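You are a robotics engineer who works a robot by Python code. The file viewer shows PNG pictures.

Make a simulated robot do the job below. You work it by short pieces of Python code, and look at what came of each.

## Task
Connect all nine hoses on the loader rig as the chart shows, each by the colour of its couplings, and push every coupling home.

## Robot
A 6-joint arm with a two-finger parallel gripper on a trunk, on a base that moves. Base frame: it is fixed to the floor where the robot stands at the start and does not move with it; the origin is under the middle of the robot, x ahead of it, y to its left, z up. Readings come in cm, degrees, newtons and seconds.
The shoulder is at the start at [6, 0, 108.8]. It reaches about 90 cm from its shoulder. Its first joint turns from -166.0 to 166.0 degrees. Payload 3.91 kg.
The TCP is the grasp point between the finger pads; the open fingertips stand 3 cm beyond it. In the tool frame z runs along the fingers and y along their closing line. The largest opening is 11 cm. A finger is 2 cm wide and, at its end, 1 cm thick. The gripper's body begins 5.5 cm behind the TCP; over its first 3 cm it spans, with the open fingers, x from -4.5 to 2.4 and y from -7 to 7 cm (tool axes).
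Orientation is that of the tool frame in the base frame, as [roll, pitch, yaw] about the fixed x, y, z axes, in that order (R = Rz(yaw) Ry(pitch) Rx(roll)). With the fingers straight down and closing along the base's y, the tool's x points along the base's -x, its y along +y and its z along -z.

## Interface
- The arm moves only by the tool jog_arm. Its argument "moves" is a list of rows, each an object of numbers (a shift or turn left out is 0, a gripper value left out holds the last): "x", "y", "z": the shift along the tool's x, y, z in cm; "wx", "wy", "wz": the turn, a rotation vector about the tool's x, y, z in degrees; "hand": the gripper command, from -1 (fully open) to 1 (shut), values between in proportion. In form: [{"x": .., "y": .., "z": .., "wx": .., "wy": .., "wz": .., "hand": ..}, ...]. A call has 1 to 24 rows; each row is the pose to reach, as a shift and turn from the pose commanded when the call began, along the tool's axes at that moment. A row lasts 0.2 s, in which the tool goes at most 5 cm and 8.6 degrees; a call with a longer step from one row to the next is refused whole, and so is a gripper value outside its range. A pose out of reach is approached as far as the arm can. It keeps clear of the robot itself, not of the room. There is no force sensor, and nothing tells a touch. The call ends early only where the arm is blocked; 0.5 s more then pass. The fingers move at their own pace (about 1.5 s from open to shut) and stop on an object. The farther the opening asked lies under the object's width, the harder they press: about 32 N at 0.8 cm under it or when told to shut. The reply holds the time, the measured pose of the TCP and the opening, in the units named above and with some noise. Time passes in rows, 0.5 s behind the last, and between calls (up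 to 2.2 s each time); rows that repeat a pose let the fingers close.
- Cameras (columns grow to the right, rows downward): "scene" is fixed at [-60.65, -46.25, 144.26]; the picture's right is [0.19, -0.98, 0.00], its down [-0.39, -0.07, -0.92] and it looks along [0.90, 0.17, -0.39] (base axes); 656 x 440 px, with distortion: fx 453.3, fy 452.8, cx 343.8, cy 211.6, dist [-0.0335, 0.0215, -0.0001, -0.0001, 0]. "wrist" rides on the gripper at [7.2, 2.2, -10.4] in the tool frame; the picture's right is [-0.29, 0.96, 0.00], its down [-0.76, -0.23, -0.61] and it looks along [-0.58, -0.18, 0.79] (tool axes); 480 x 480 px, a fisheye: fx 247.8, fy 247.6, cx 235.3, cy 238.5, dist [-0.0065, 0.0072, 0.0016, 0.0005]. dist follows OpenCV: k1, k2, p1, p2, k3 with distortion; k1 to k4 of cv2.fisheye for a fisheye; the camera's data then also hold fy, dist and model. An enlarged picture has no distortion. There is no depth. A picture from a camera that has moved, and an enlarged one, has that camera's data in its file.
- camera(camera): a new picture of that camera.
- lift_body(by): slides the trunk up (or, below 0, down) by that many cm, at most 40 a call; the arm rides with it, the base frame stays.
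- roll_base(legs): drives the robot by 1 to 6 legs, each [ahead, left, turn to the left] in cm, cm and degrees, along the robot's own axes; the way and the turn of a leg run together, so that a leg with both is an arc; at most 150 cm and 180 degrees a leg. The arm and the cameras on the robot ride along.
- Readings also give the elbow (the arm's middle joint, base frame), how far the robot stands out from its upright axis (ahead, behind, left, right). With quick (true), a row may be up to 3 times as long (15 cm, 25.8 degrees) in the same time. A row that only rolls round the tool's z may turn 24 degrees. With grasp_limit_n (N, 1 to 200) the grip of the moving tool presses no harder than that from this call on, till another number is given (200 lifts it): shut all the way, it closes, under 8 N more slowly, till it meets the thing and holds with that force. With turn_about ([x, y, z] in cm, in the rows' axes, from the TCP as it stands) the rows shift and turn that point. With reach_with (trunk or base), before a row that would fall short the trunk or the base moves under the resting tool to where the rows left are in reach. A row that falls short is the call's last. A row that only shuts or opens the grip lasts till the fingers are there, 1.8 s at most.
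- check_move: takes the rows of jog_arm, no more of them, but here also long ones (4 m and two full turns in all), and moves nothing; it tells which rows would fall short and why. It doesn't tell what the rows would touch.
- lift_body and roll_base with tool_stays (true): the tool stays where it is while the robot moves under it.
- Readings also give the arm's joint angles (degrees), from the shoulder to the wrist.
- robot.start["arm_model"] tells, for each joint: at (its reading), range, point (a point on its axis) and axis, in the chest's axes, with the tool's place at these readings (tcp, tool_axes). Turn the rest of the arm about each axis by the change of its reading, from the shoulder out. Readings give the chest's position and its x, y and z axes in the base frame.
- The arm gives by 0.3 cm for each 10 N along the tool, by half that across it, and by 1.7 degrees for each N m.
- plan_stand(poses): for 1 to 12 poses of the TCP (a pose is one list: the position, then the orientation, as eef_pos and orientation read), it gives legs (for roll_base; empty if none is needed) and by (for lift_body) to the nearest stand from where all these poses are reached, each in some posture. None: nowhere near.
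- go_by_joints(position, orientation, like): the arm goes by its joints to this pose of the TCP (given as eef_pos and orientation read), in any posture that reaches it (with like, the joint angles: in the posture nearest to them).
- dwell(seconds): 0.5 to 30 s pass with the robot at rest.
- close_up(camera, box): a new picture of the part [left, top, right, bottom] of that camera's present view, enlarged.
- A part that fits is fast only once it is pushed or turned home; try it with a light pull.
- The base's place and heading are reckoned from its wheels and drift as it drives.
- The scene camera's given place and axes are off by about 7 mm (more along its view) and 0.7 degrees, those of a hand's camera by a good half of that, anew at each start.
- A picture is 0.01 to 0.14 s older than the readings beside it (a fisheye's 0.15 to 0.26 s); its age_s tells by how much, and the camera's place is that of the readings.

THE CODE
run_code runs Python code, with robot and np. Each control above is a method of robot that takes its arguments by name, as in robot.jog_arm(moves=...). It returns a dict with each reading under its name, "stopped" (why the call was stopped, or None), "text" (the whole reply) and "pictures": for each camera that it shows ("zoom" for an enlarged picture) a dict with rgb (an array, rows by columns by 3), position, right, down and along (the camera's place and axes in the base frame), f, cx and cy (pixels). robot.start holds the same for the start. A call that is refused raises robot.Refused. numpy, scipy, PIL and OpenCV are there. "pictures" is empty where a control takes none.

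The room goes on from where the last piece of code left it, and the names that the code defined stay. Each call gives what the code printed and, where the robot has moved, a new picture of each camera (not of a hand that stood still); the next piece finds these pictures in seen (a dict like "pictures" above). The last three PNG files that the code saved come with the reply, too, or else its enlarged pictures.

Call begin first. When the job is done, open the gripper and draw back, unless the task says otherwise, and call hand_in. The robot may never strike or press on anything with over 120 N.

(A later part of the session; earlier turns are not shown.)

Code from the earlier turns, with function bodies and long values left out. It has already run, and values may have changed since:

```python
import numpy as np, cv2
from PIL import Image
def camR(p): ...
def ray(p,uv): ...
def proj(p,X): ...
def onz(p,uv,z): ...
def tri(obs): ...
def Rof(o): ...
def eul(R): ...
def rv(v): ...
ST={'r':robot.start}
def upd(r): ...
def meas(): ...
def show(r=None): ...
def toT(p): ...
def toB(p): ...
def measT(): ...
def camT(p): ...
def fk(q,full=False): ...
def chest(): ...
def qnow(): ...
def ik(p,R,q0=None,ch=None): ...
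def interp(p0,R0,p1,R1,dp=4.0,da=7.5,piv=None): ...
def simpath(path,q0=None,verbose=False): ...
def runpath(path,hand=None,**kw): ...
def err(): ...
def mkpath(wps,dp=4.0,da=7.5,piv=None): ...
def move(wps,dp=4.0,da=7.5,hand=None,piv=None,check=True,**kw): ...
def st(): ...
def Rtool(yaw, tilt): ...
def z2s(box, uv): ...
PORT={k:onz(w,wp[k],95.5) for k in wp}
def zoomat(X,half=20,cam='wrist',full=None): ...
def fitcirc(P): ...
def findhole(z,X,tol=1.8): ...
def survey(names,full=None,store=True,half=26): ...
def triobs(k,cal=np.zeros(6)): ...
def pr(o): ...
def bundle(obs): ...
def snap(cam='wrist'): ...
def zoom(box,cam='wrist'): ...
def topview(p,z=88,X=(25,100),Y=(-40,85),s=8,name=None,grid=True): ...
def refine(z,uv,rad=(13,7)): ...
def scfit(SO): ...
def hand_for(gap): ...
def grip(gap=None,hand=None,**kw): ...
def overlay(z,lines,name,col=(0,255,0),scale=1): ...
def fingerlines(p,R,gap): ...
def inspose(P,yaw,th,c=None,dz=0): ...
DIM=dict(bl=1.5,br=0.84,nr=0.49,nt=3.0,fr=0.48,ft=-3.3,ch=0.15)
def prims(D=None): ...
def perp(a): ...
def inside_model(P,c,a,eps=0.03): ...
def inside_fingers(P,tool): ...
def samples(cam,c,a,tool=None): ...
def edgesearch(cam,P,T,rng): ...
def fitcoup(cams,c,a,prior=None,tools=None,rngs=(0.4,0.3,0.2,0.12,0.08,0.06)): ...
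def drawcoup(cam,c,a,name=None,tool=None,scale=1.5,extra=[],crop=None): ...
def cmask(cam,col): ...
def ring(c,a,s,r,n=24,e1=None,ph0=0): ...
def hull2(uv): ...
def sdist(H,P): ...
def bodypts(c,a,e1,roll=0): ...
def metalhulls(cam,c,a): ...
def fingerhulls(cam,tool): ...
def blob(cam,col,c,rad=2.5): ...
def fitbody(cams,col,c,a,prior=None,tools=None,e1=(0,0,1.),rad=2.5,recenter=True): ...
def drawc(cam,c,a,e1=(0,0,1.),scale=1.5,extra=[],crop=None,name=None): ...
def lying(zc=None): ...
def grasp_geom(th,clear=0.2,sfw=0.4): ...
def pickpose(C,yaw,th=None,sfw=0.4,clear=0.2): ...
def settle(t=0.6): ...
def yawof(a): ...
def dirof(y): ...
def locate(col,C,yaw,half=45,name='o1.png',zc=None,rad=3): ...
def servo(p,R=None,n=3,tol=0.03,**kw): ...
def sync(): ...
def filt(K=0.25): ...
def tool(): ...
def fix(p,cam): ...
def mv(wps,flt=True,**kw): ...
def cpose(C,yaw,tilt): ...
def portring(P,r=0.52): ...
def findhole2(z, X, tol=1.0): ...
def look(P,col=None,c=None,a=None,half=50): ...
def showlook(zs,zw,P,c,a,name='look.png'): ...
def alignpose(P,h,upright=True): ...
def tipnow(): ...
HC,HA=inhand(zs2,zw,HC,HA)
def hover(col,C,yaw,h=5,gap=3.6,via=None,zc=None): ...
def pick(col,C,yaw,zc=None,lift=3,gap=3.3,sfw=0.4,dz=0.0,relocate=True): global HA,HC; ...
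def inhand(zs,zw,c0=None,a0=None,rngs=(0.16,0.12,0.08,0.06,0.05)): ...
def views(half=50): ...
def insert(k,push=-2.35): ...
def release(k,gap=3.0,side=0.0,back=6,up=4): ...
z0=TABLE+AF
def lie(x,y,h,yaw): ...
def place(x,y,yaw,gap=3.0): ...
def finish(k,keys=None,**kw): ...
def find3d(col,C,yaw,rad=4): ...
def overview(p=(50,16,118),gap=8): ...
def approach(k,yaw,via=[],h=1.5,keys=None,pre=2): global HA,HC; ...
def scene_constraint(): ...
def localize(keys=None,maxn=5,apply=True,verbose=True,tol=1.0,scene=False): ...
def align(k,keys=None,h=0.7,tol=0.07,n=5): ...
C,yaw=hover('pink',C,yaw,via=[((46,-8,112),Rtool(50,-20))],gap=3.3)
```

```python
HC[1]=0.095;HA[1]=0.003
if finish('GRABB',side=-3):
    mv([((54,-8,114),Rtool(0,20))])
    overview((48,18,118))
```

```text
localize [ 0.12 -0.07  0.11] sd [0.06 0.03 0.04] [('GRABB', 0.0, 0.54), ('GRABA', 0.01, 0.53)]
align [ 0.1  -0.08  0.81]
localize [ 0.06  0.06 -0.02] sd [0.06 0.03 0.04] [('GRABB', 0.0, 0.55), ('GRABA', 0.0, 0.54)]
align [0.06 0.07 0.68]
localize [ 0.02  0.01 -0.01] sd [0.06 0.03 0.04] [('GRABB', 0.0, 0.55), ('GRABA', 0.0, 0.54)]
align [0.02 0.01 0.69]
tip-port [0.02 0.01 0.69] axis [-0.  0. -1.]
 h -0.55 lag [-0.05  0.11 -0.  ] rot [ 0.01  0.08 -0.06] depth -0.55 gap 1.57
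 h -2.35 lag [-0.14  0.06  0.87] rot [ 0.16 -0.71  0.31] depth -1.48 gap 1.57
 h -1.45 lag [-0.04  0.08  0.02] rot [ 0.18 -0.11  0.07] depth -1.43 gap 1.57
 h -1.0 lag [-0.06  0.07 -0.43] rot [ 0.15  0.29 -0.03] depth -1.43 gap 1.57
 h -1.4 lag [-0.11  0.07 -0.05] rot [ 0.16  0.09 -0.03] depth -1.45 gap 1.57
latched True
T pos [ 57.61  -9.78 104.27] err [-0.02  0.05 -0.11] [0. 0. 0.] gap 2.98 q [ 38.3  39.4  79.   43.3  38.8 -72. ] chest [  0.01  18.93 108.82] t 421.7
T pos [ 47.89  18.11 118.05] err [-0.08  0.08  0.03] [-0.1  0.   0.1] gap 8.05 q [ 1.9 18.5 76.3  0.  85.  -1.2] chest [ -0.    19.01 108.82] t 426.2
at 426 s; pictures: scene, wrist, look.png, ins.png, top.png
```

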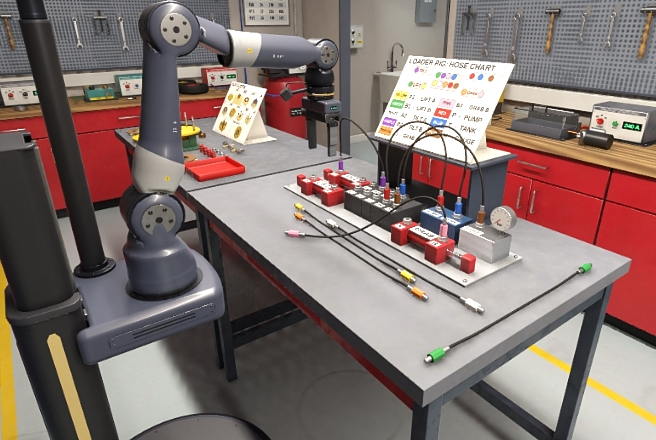

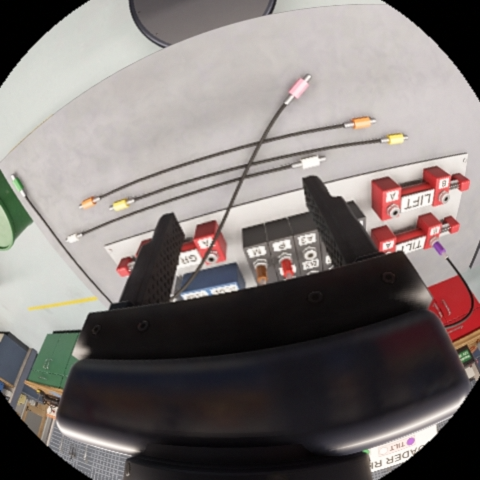

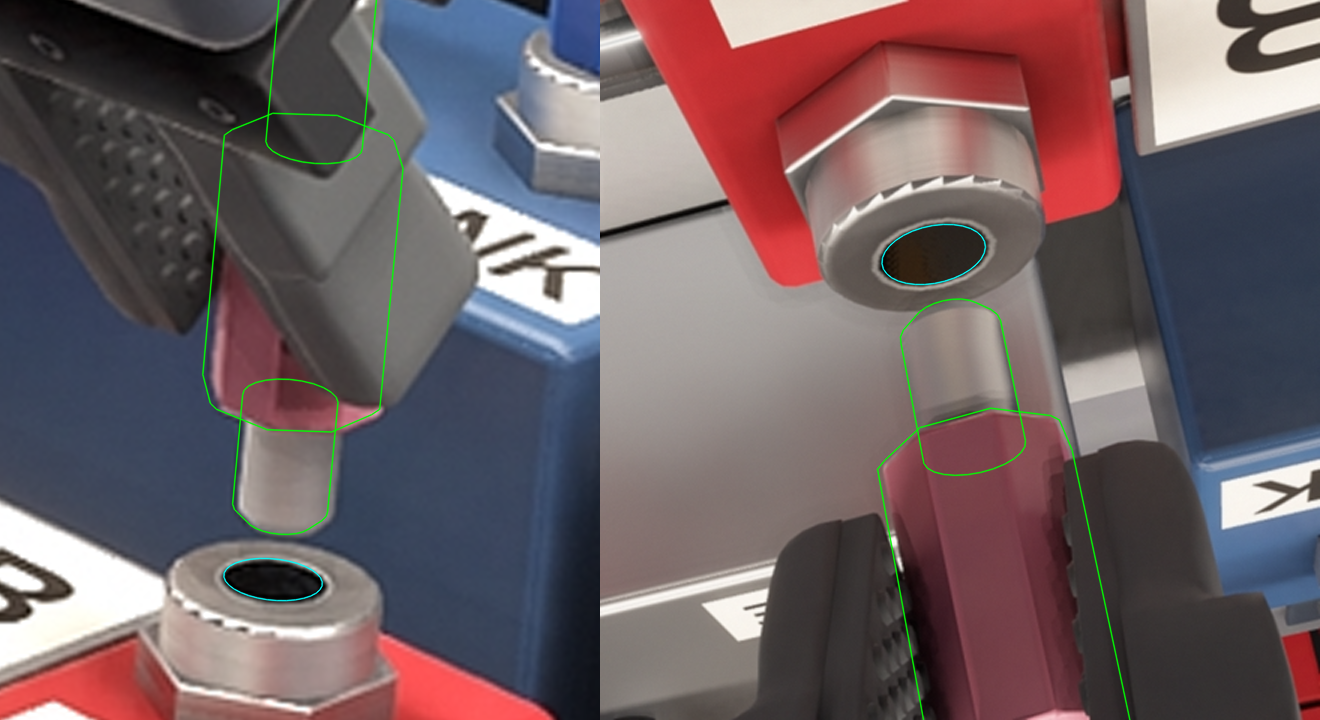

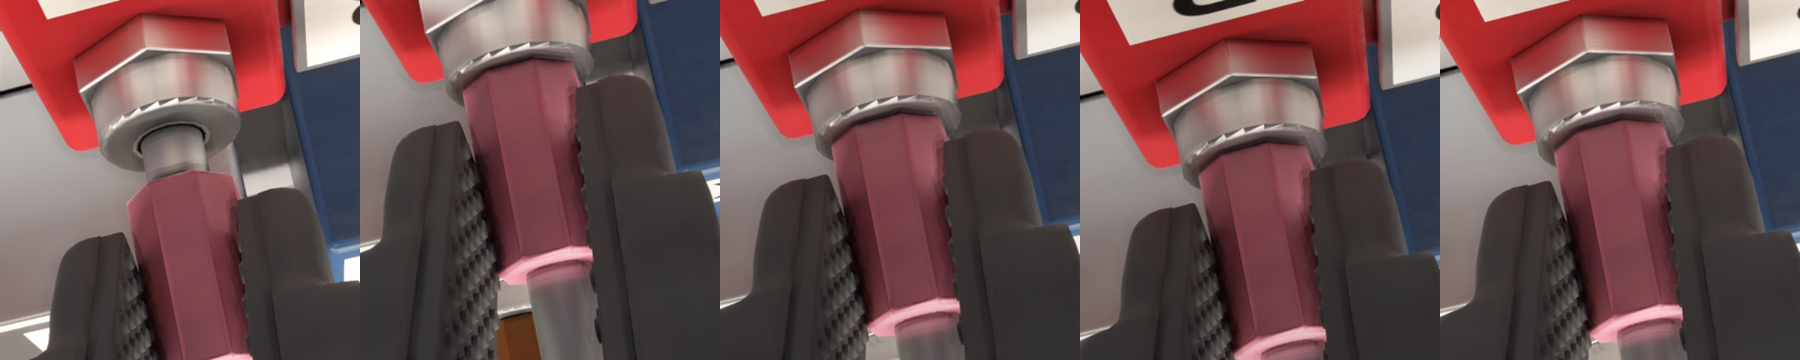

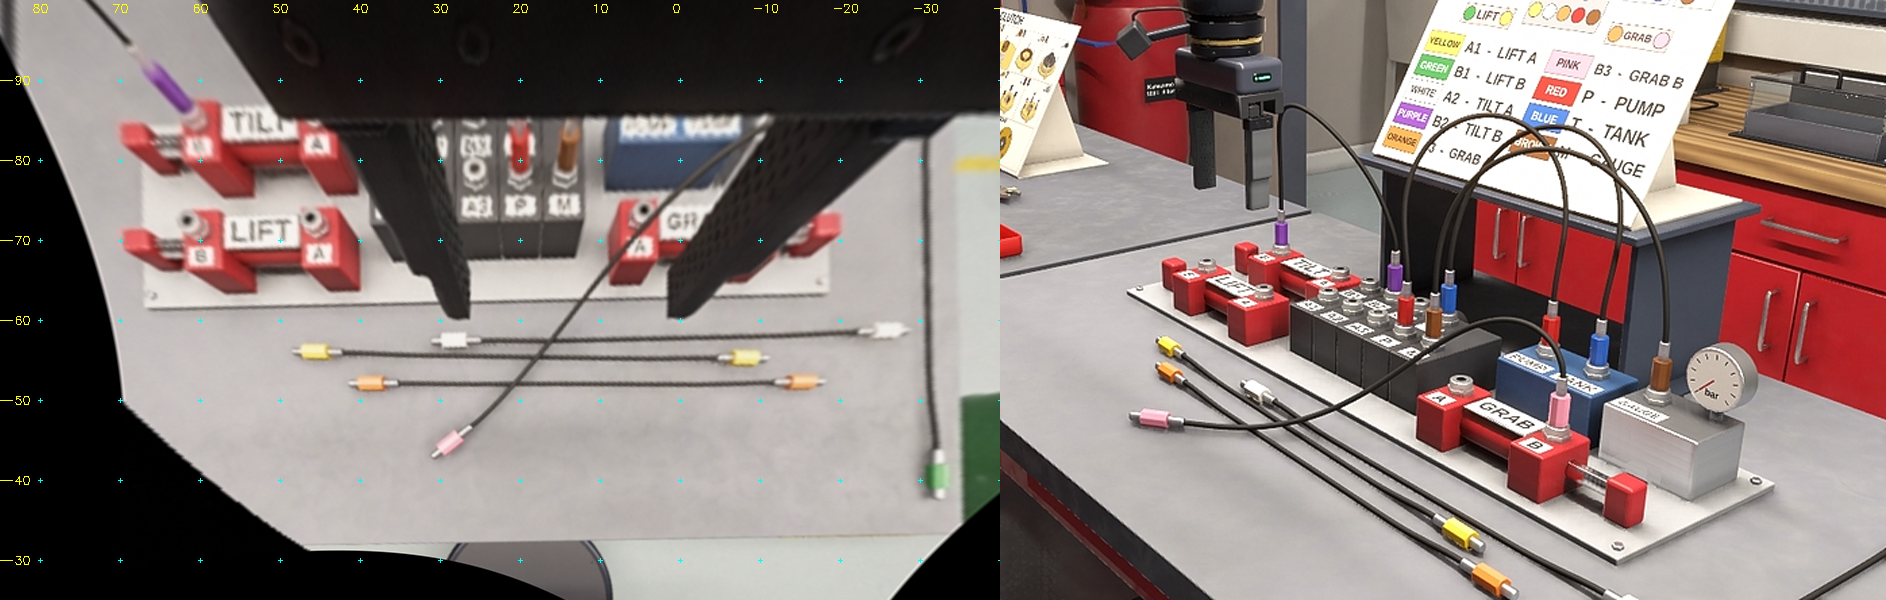

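```python
C=np.array([44.8,28.8,z0]);yaw=131
C,yaw=hover('pink',C,yaw,gap=3.3)
pick('pink',C,yaw,gap=3.1)
if 1.45<ST['r']['finger_gap']<1.75:
    P=PORT['B3'];hd=dirof(-30)
    mv([cpose((47,28,100),-49,-25),cpose((56,30,104),-40,15),cpose(P-hd*15+[0,0,7],-30,40),cpose(P-hd*8+[0,0,5.5],-30,40)],dp=2.5,da=6); settle(); st()
    localize(maxn=4)
    zs,zw=views(); HC,HA=inhand(zs,zw,HC,HA); showlook(zs,zw,PORT['A2'],HC,HA)
    zs=zoom([320,100,500,240],'scene'); Image.fromarray(zs['rgb']).save('o1.png')
```

```text
sim 0.0 4.6 [ 4.5  58.57 77.82 32.96 84.69 29.33] [ 1.59 21.17 74.79  2.13 84.69  3.43] [ 5.29 58.57 77.82 32.96 95.63 36.18]
T pos [46.78 26.64 95.62] err [ 0.05  0.05 -0.11] [0. 0. 0.] gap 3.26 q [ 5.2 53.6 76.7 32.1 90.3 32.3] chest [  0.05  19.   108.82] t 430.4
pink at [44.8  28.99 88.76] yaw 128.5 [0.011]
pink at [44.92 28.96 88.75] yaw 128.7 [0.017]
T pos [46.04 27.52 90.73] err [-0.06  0.05 -0.03] [0. 0. 0.] gap 3.08 q [ 4.9 58.1 79.  34.2 83.3 30. ] chest [  0.03  19.   108.83] t 433.2
gap 1.58
T pos [45.97 27.37 93.56] err [-0.1  -0.07 -0.15] [0. 0. 0.] gap 1.58 q [ 5.1 54.4 79.9 34.3 85.4 31.8] chest [  0.05  19.   108.82] t 435.1
T pos [ 69.43  29.82 103.96] err [0.02 0.01 0.08] [0. 0. 0.] gap 1.58 q [-17.8  47.5  65.4 -41.5  45.9  72.5] chest [  0.01  19.12 108.81] t 440.5
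localize [-0.15  0.01  0.07] sd [0.06 0.03 0.05] [('A1', 0.01, 0.54), ('A2', 0.01, 0.54), ('A3', 0.01, 0.54), ('B1', 0.02, 0.54)]
inhand [ 0.12  0.02 -0.03] pitch 49.3 side 0.3 [(39, 53), (47, 54)]
tip-port [-0.67 -0.35  2.64] axis [-0.    0.02 -1.  ]
at 441 s; pictures: scene, wrist, pick.png, look.png, o1.png
```

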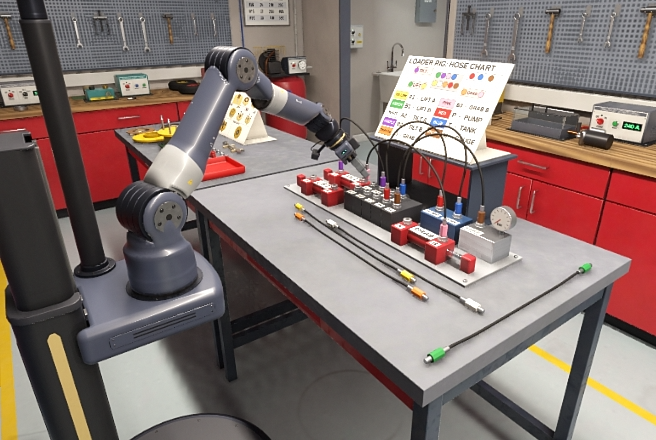

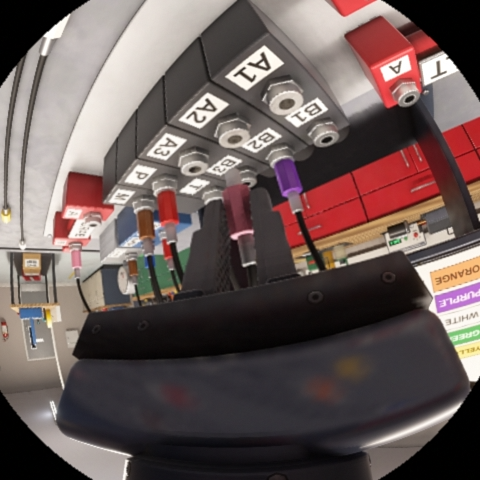

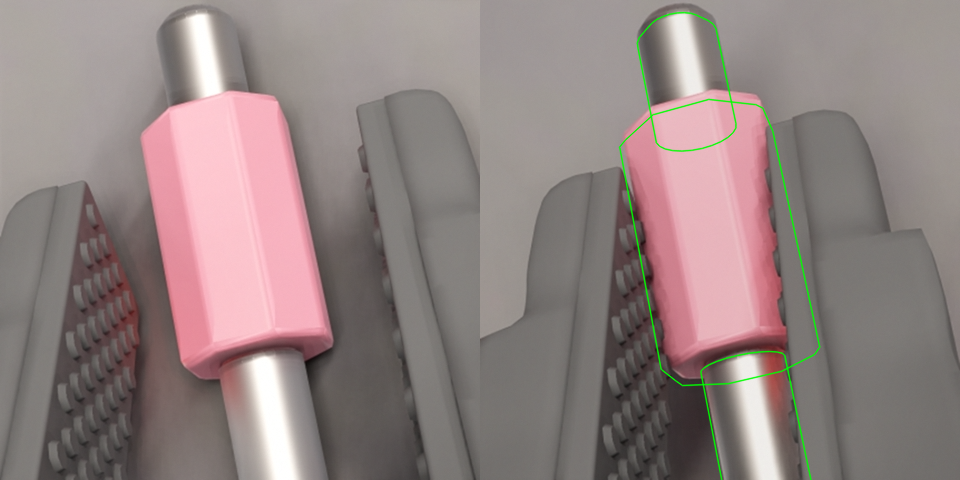

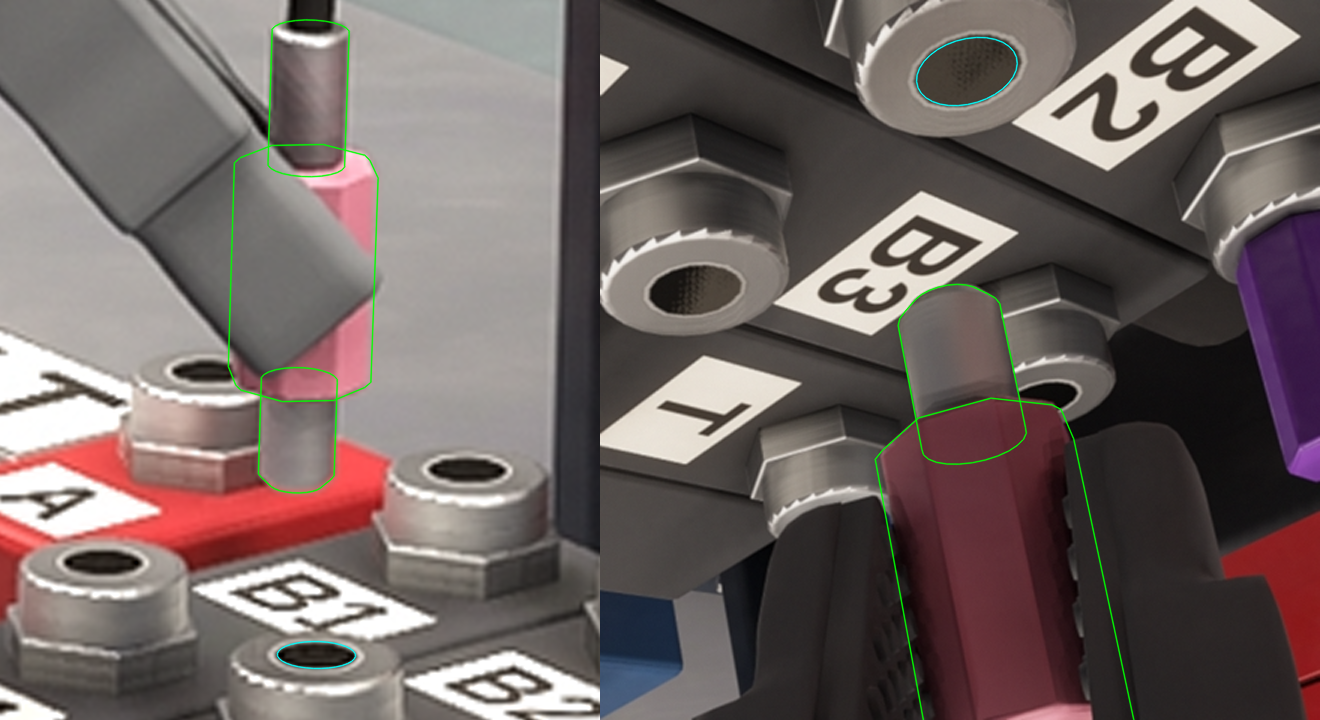

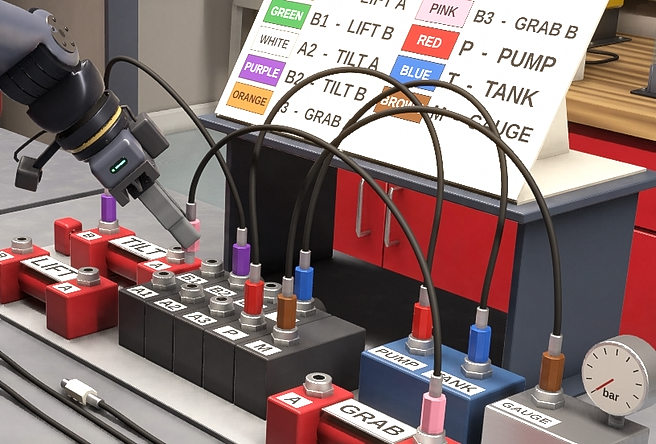

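```python
mv([cpose(P-hd*3+[0,0,5.0],-30,40),cpose(P+[0,0,DIM['nt']+1.5],-30,40)],dp=1.2); settle(); localize(maxn=4); st()
zs,zw=views(); showlook(zs,zw,P,HC,HA); print(inhand(None,zw,HC,HA))
zs=zoom([330,100,490,225],'scene'); Image.fromarray(zs['rgb']).save('o1.png')
```

```text
localize [-0.05  0.04 -0.17] sd [0.03 0.02 0.03] [('A2', 0.01, 0.56), ('A3', 0.01, 0.56), ('B1', 0.01, 0.55), ('B3', 0.01, 0.56)]
T pos [ 76.45  25.61 102.61] err [ 0.09 -0.15  0.02] [0. 0. 0.] gap 1.58 q [-12.2  57.6  49.2 -36.6  47.6  61.7] chest [  0.03  19.11 108.81] t 443.2
tip-port [-0.07  0.01  1.29] axis [-0.01  0.   -1.  ]
inhand [0.1  0.02 0.05] pitch 49.5 side 0.2 [(35, 53)]
(array([-0.19,  0.1 ,  2.81]), array([0.65, 0.  , 0.76]))
at 443 s; pictures: scene, wrist, look.png, o1.png
```

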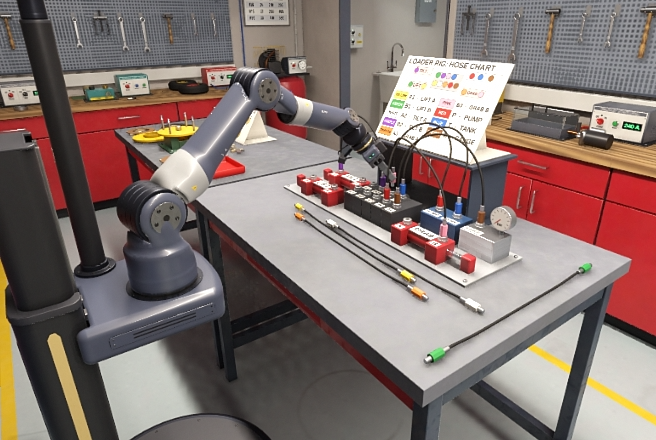

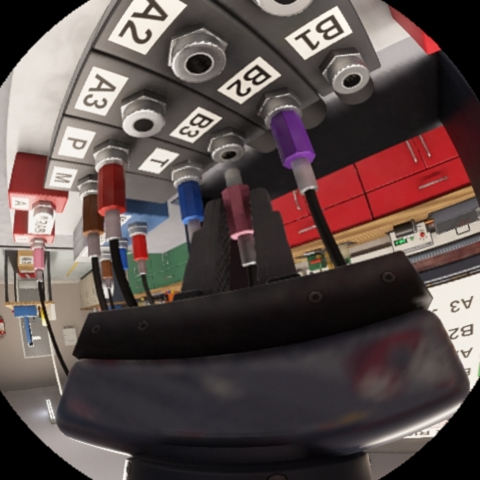

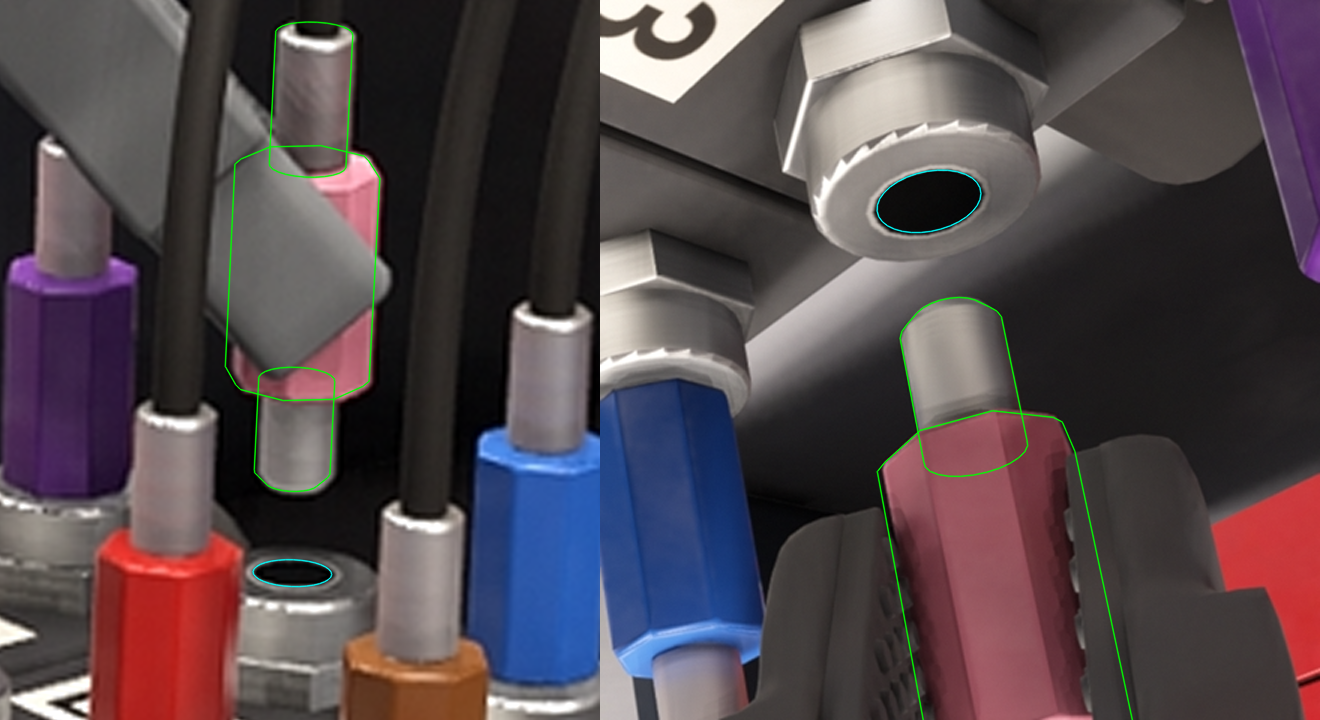

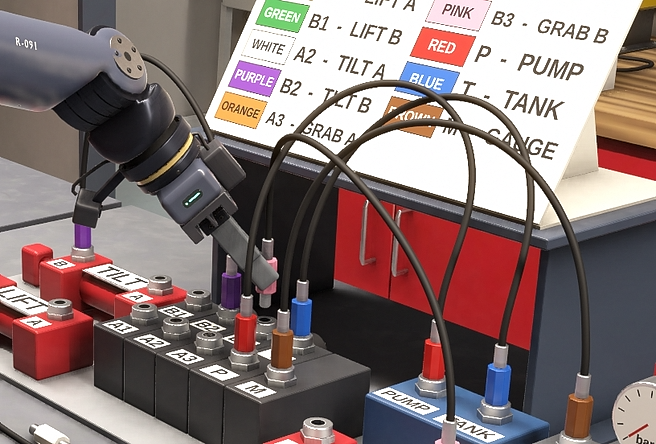

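```python
HC,HA=inhand(zs if False else views()[0],zw,HC,HA,rngs=(0.1,0.07,0.05))
if finish('B3',gap=2.4,back=8,up=3):
    overview((48,18,118))
```

```text
inhand [0.1  0.02 0.04] pitch 49.6 side 0.2 [(36, 53), (38, 57)]
localize [0.04 0.16 0.11] sd [0.03 0.02 0.03] [('A2', 0.01, 0.54), ('A3', 0.0, 0.54), ('B1', 0.01, 0.53), ('B3', 0.01, 0.54)]
align [0.02 0.17 0.8 ]
localize [ 0.02 -0.06 -0.  ] sd [0.03 0.02 0.03] [('A2', 0.01, 0.55), ('A3', 0.01, 0.55), ('B1', 0.01, 0.54), ('B3', 0.01, 0.55)]
align [ 0.02 -0.06  0.7 ]
tip-port [ 0.02 -0.06  0.7 ] axis [-0.  0. -1.]
 h -0.55 lag [ 0.1  -0.03  0.16] rot [-0.15 -0.13 -0.06] depth -0.39 gap 1.58
 h -2.35 lag [0.05 0.03 0.92] rot [-0.32 -0.72 -0.23] depth -1.43 gap 1.58
 h -1.45 lag [ 0.14 -0.01  0.06] rot [-0.1  -0.04 -0.16] depth -1.39 gap 1.58
 h -1.0 lag [ 0.21 -0.06 -0.38] rot [0.14 0.4  0.04] depth -1.38 gap 1.58
 h -1.4 lag [ 0.16 -0.03 -0.  ] rot [ 0.18  0.15 -0.04] depth -1.4 gap 1.58
latched True
T pos [ 66.43  31.61 104.49] err [-0.14  0.11  0.01] [0. 0. 0.] gap 2.4 q [-20.9  44.5  70.  -43.9  47.1  76.8] chest [  0.01  19.08 108.78] t 456.8
T pos [ 47.94  18.18 117.83] err [-0.04  0.14 -0.13] [-0.1  0.4 -0.2] gap 7.97 q [ 1.9 18.7 76.2  0.  85.1 -1.5] chest [  0.02  18.97 108.91] t 459.2
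at 459 s; pictures: scene, wrist, look.png, ins.png, top.png
```

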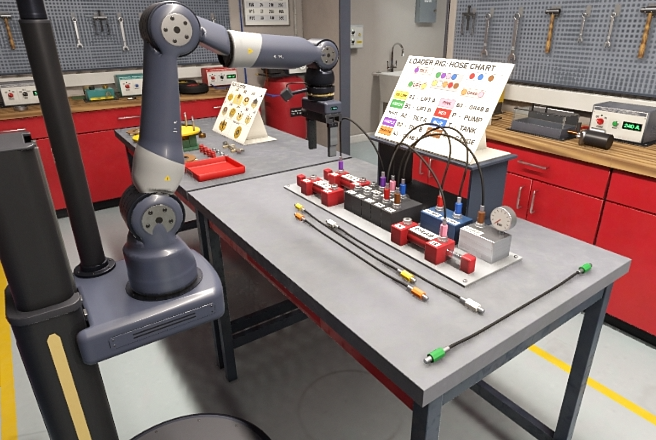

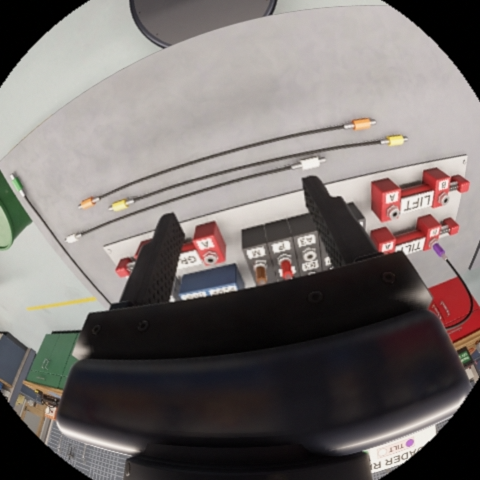

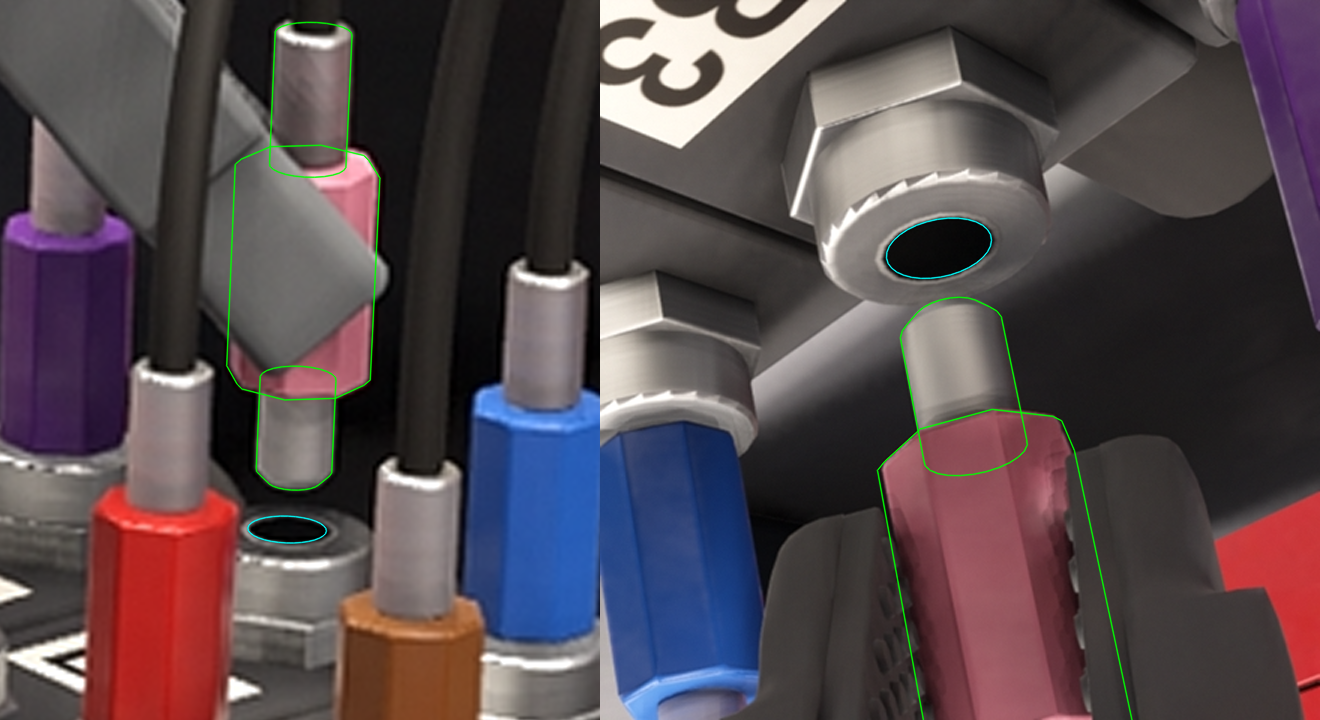

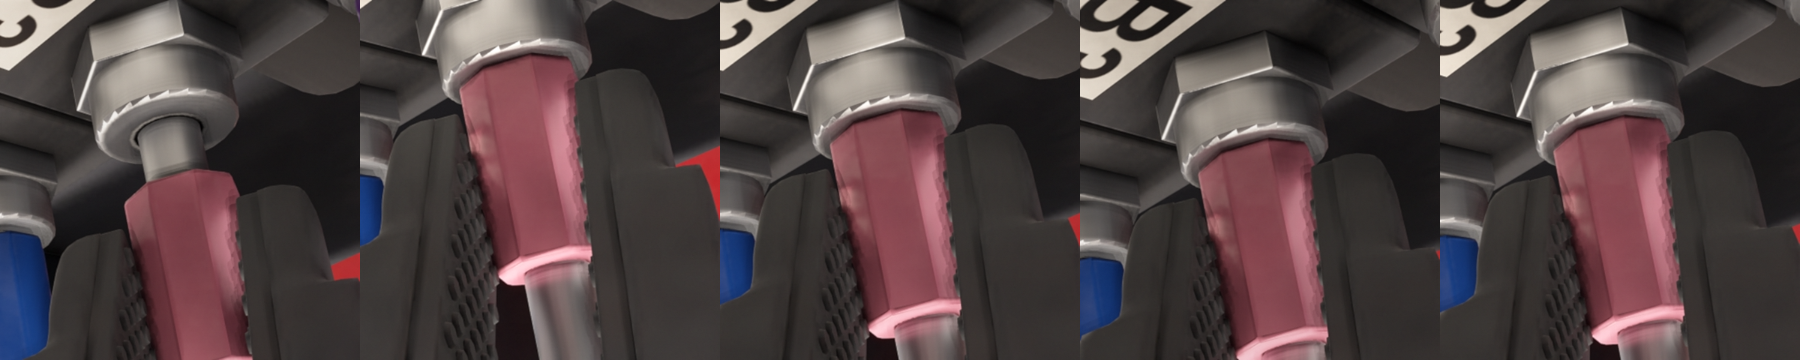

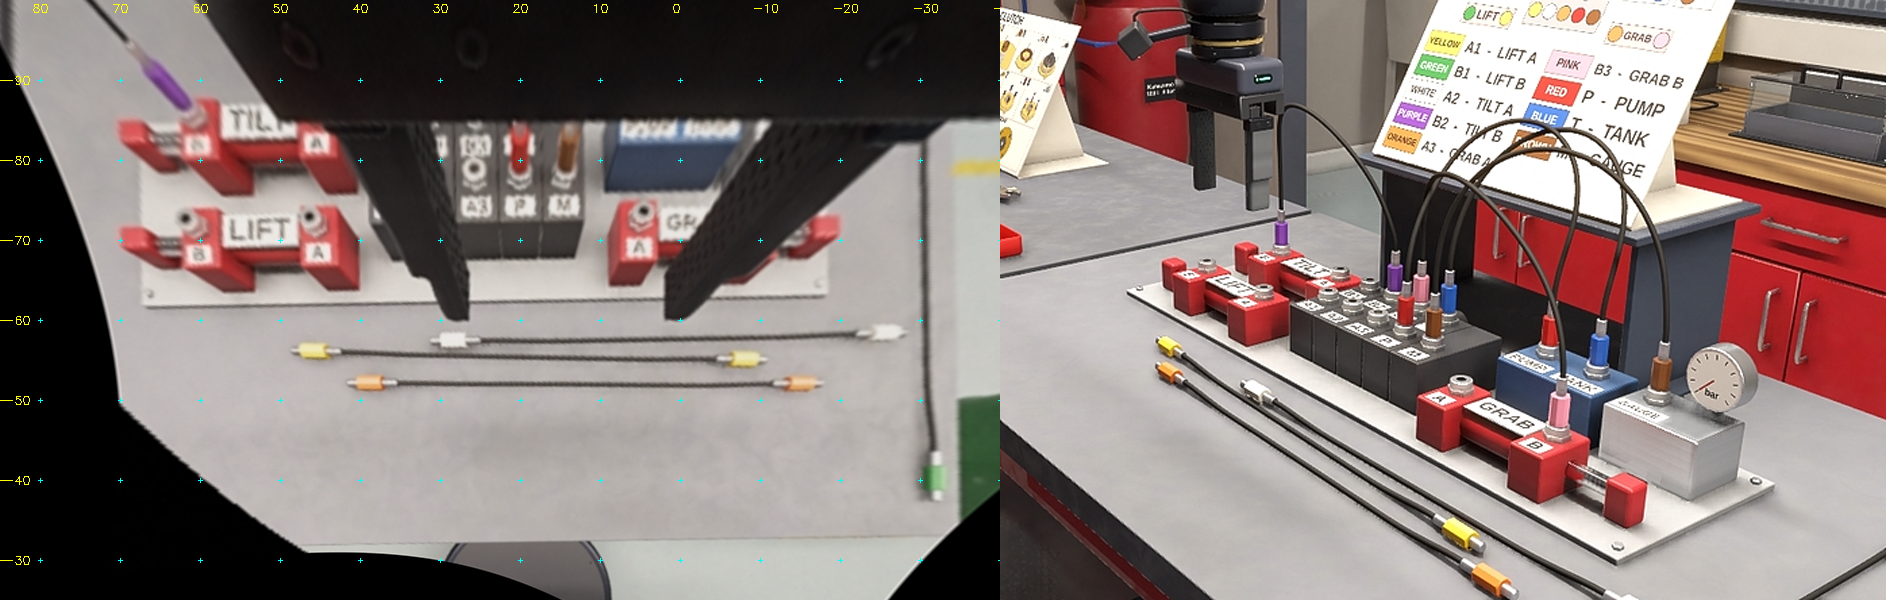

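```python
C=np.array([52.2,38.7,z0]);yaw=90
C,yaw=hover('orange',C,yaw,via=[((48,28,114),Rtool(-50,-20))],gap=3.3)
pick('orange',C,yaw,gap=3.0)
if 1.45<ST['r']['finger_gap']<1.75:
    mv([cpose((52,33,100),-90,-25),cpose((56,29,104),-55,15),cpose((63,26,105),-15,40)],dp=2.5,da=6); st()
    zs,zw=approach('A3',-8)
```

```text
sim 0.0 7.4 [-2.09 54.79 87.41 64.42 58.01 46.16] [-4.02 19.77 73.06  1.35 58.01  5.62] [ 0.72 54.79 88.06 64.42 91.39 61.66]
T pos [52.09 35.53 95.65] err [-0.07 -0.19 -0.08] [-0.1  -0.13 -0.35] gap 3.23 q [-0.4 48.2 88.2 60.2 61.8 52.1] chest [  0.06  18.99 108.91] t 463.9
orange at [52.45 38.9  88.76] yaw 91.1 [0.019]
orange at [52.4  38.92 88.75] yaw 91.1 [0.022]
T pos [52.46 36.81 91.03] err [ 0.02 -0.13  0.2 ] [0. 0. 0.] gap 2.96 q [-1.9 54.7 86.5 63.1 59.  46.9] chest [  0.04  19.05 108.77] t 465.9
gap 1.57
T pos [52.52 36.79 93.95] err [ 0.06 -0.12  0.09] [0. 0. 0.] gap 1.57 q [-1.9 51.1 86.6 61.2 60.6 50.5] chest [  0.02  19.04 108.77] t 468.0
T pos [ 61.21  26.42 106.89] err [ 0.13 -0.01 -0.03] [0. 0. 0.] gap 1.57 q [-13.4  30.6  88.7 -37.6  29.6  56.5] chest [  0.    19.06 108.77] t 472.8
sim 0.0 10.6 [ -8.21  47.53  75.84 -31.67  20.66  42.96] [-11.09  34.66  74.43 -32.16  20.66  36.39] [ -8.21  47.53  83.58 -25.31  27.75  47.03]
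localize [ 0.1  -0.13  0.  ] sd [0.06 0.02 0.04] [('A2', 0.01, 0.54), ('A3', 0.0, 0.55), ('A1', 0.01, 0.54), ('B1', 0.02, 0.54)]
T pos [ 69.92  24.91 102.69] err [ 0.06  0.07 -0.09] [0.01 0.1  0.  ] gap 1.57 q [ -8.   44.1  74.1 -26.1  24.9  37.1] chest [  0.03  19.06 108.77] t 475.2
inhand [-0.09  0.02  0.11] pitch 49.1 side 0.3 [(31, 52), (39, 47)]
tip-port [ 0.28 -0.11  1.51] axis [-0.01  0.01 -1.  ]
at 475 s; pictures: scene, wrist, o1.png, pick.png, look.png
```

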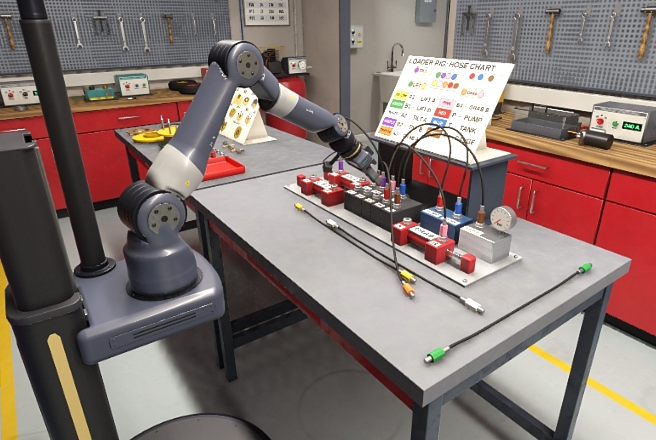

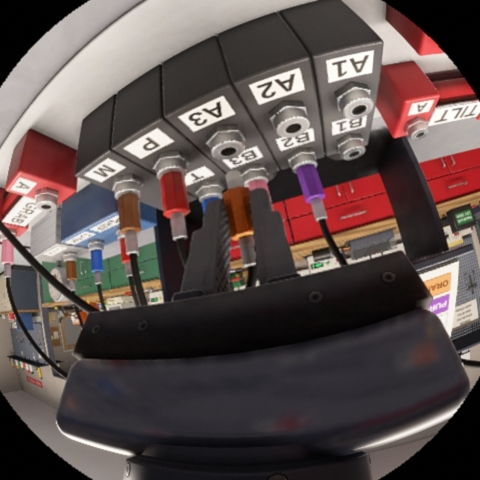

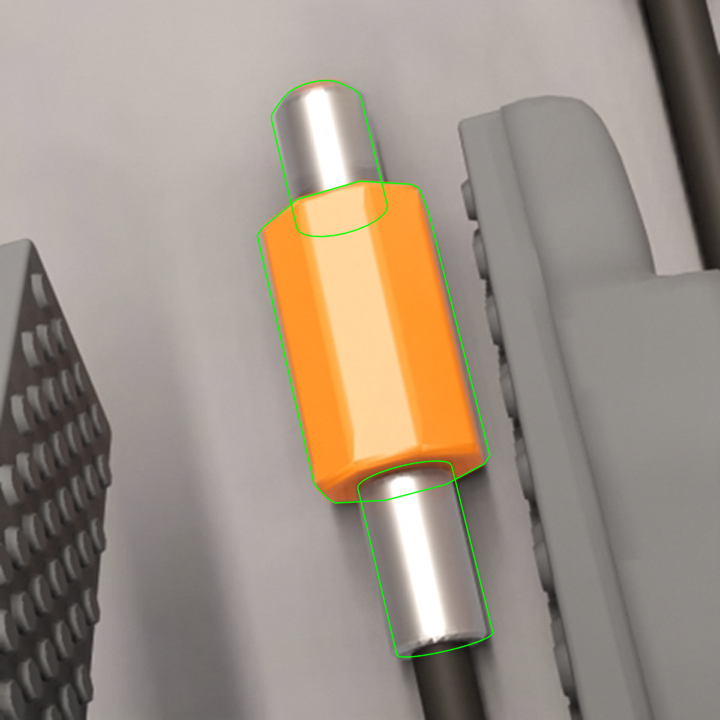

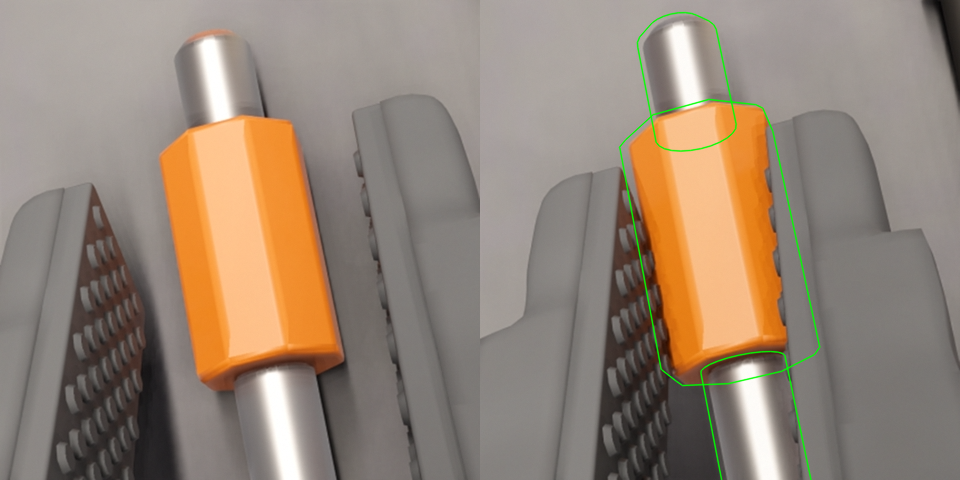

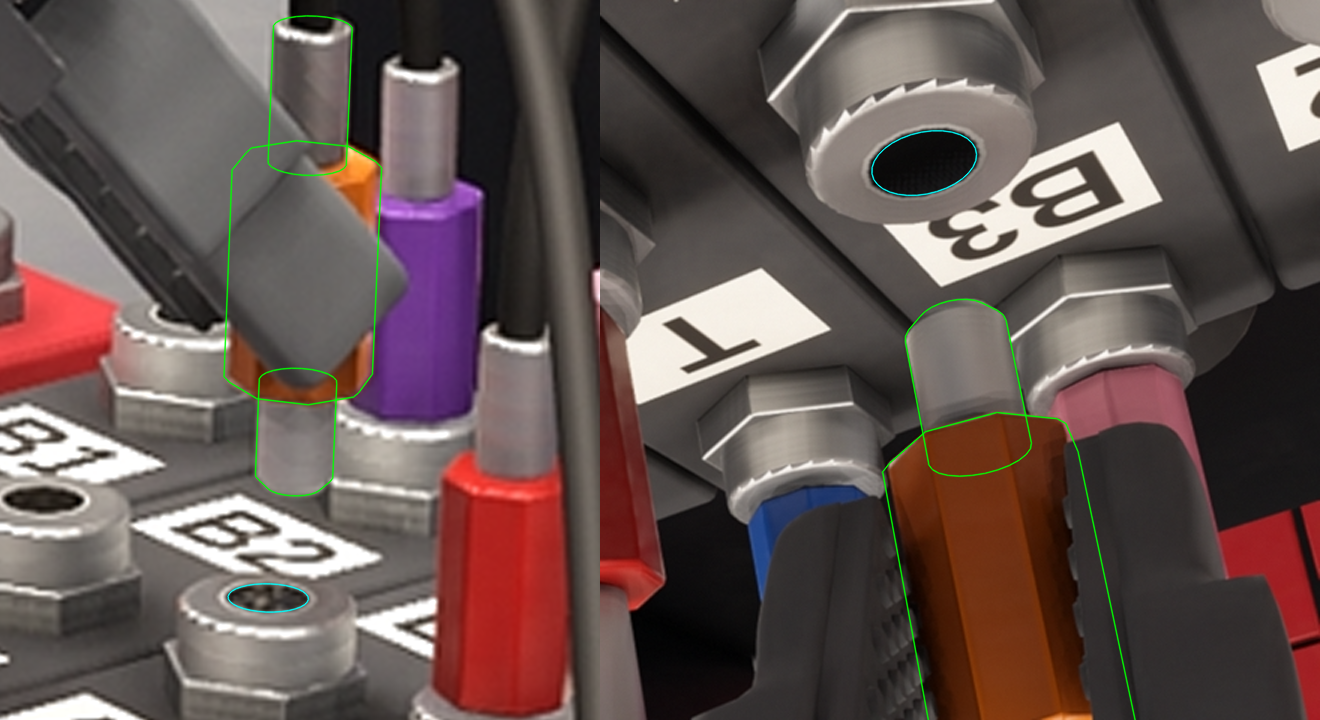

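```python
if finish('A3',gap=2.7,side=3):
    overview((48,10,118))
```

```text
scene [-0.01 -0.  ] 27 34
localize [-0.05 -0.03  0.04] sd [0.04 0.02 0.03] [('A2', 0.02, 0.54), ('A3', 0.01, 0.54), ('A1', 0.01, 0.54), ('B1', 0.04, 0.53)]
align [-0.09 -0.05  0.72]
  scene [ 0.01 -0.02] 27 34
localize [0.01 0.01 0.01] sd [0.04 0.02 0.03] [('A2', 0.01, 0.54), ('A3', 0.01, 0.55), ('A1', 0.01, 0.54), ('B1', 0.04, 0.53)]
align [0.01 0.01 0.71]
tip-port [0.01 0.01 0.71] axis [-0.01 -0.   -1.  ]
 h -0.55 lag [-0.01  0.06  0.03] rot [-0.22  0.38 -0.22] depth -0.52 gap 1.57
 h -2.35 lag [-0.03  0.01  0.86] rot [-0.12 -0.54 -0.12] depth -1.49 gap 1.57
 h -1.45 lag [0.09 0.02 0.02] rot [-0.1   0.16  0.01] depth -1.43 gap 1.57
 h -1.0 lag [ 0.05  0.01 -0.45] rot [-0.05  0.46  0.01] depth -1.45 gap 1.57
 h -1.4 lag [ 0.02  0.01 -0.06] rot [ 0.01  0.35 -0.02] depth -1.46 gap 1.57
latched True
T pos [ 60.91  29.56 105.48] err [0.08 0.14 0.08] [0. 0. 0.] gap 2.66 q [-16.2  31.8  90.1 -39.9  25.7  56.1] chest [ -0.03  19.05 108.77] t 489.3
T pos [ 48.01  10.07 117.95] err [ 0.    0.05 -0.04] [0. 0. 0.] gap 8.05 q [ 12.5  20.   74.5  -0.1  85.3 -12. ] chest [ -0.04  19.03 108.8 ] t 492.5
at 493 s; pictures: scene, wrist, look.png, ins.png, top.png
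```

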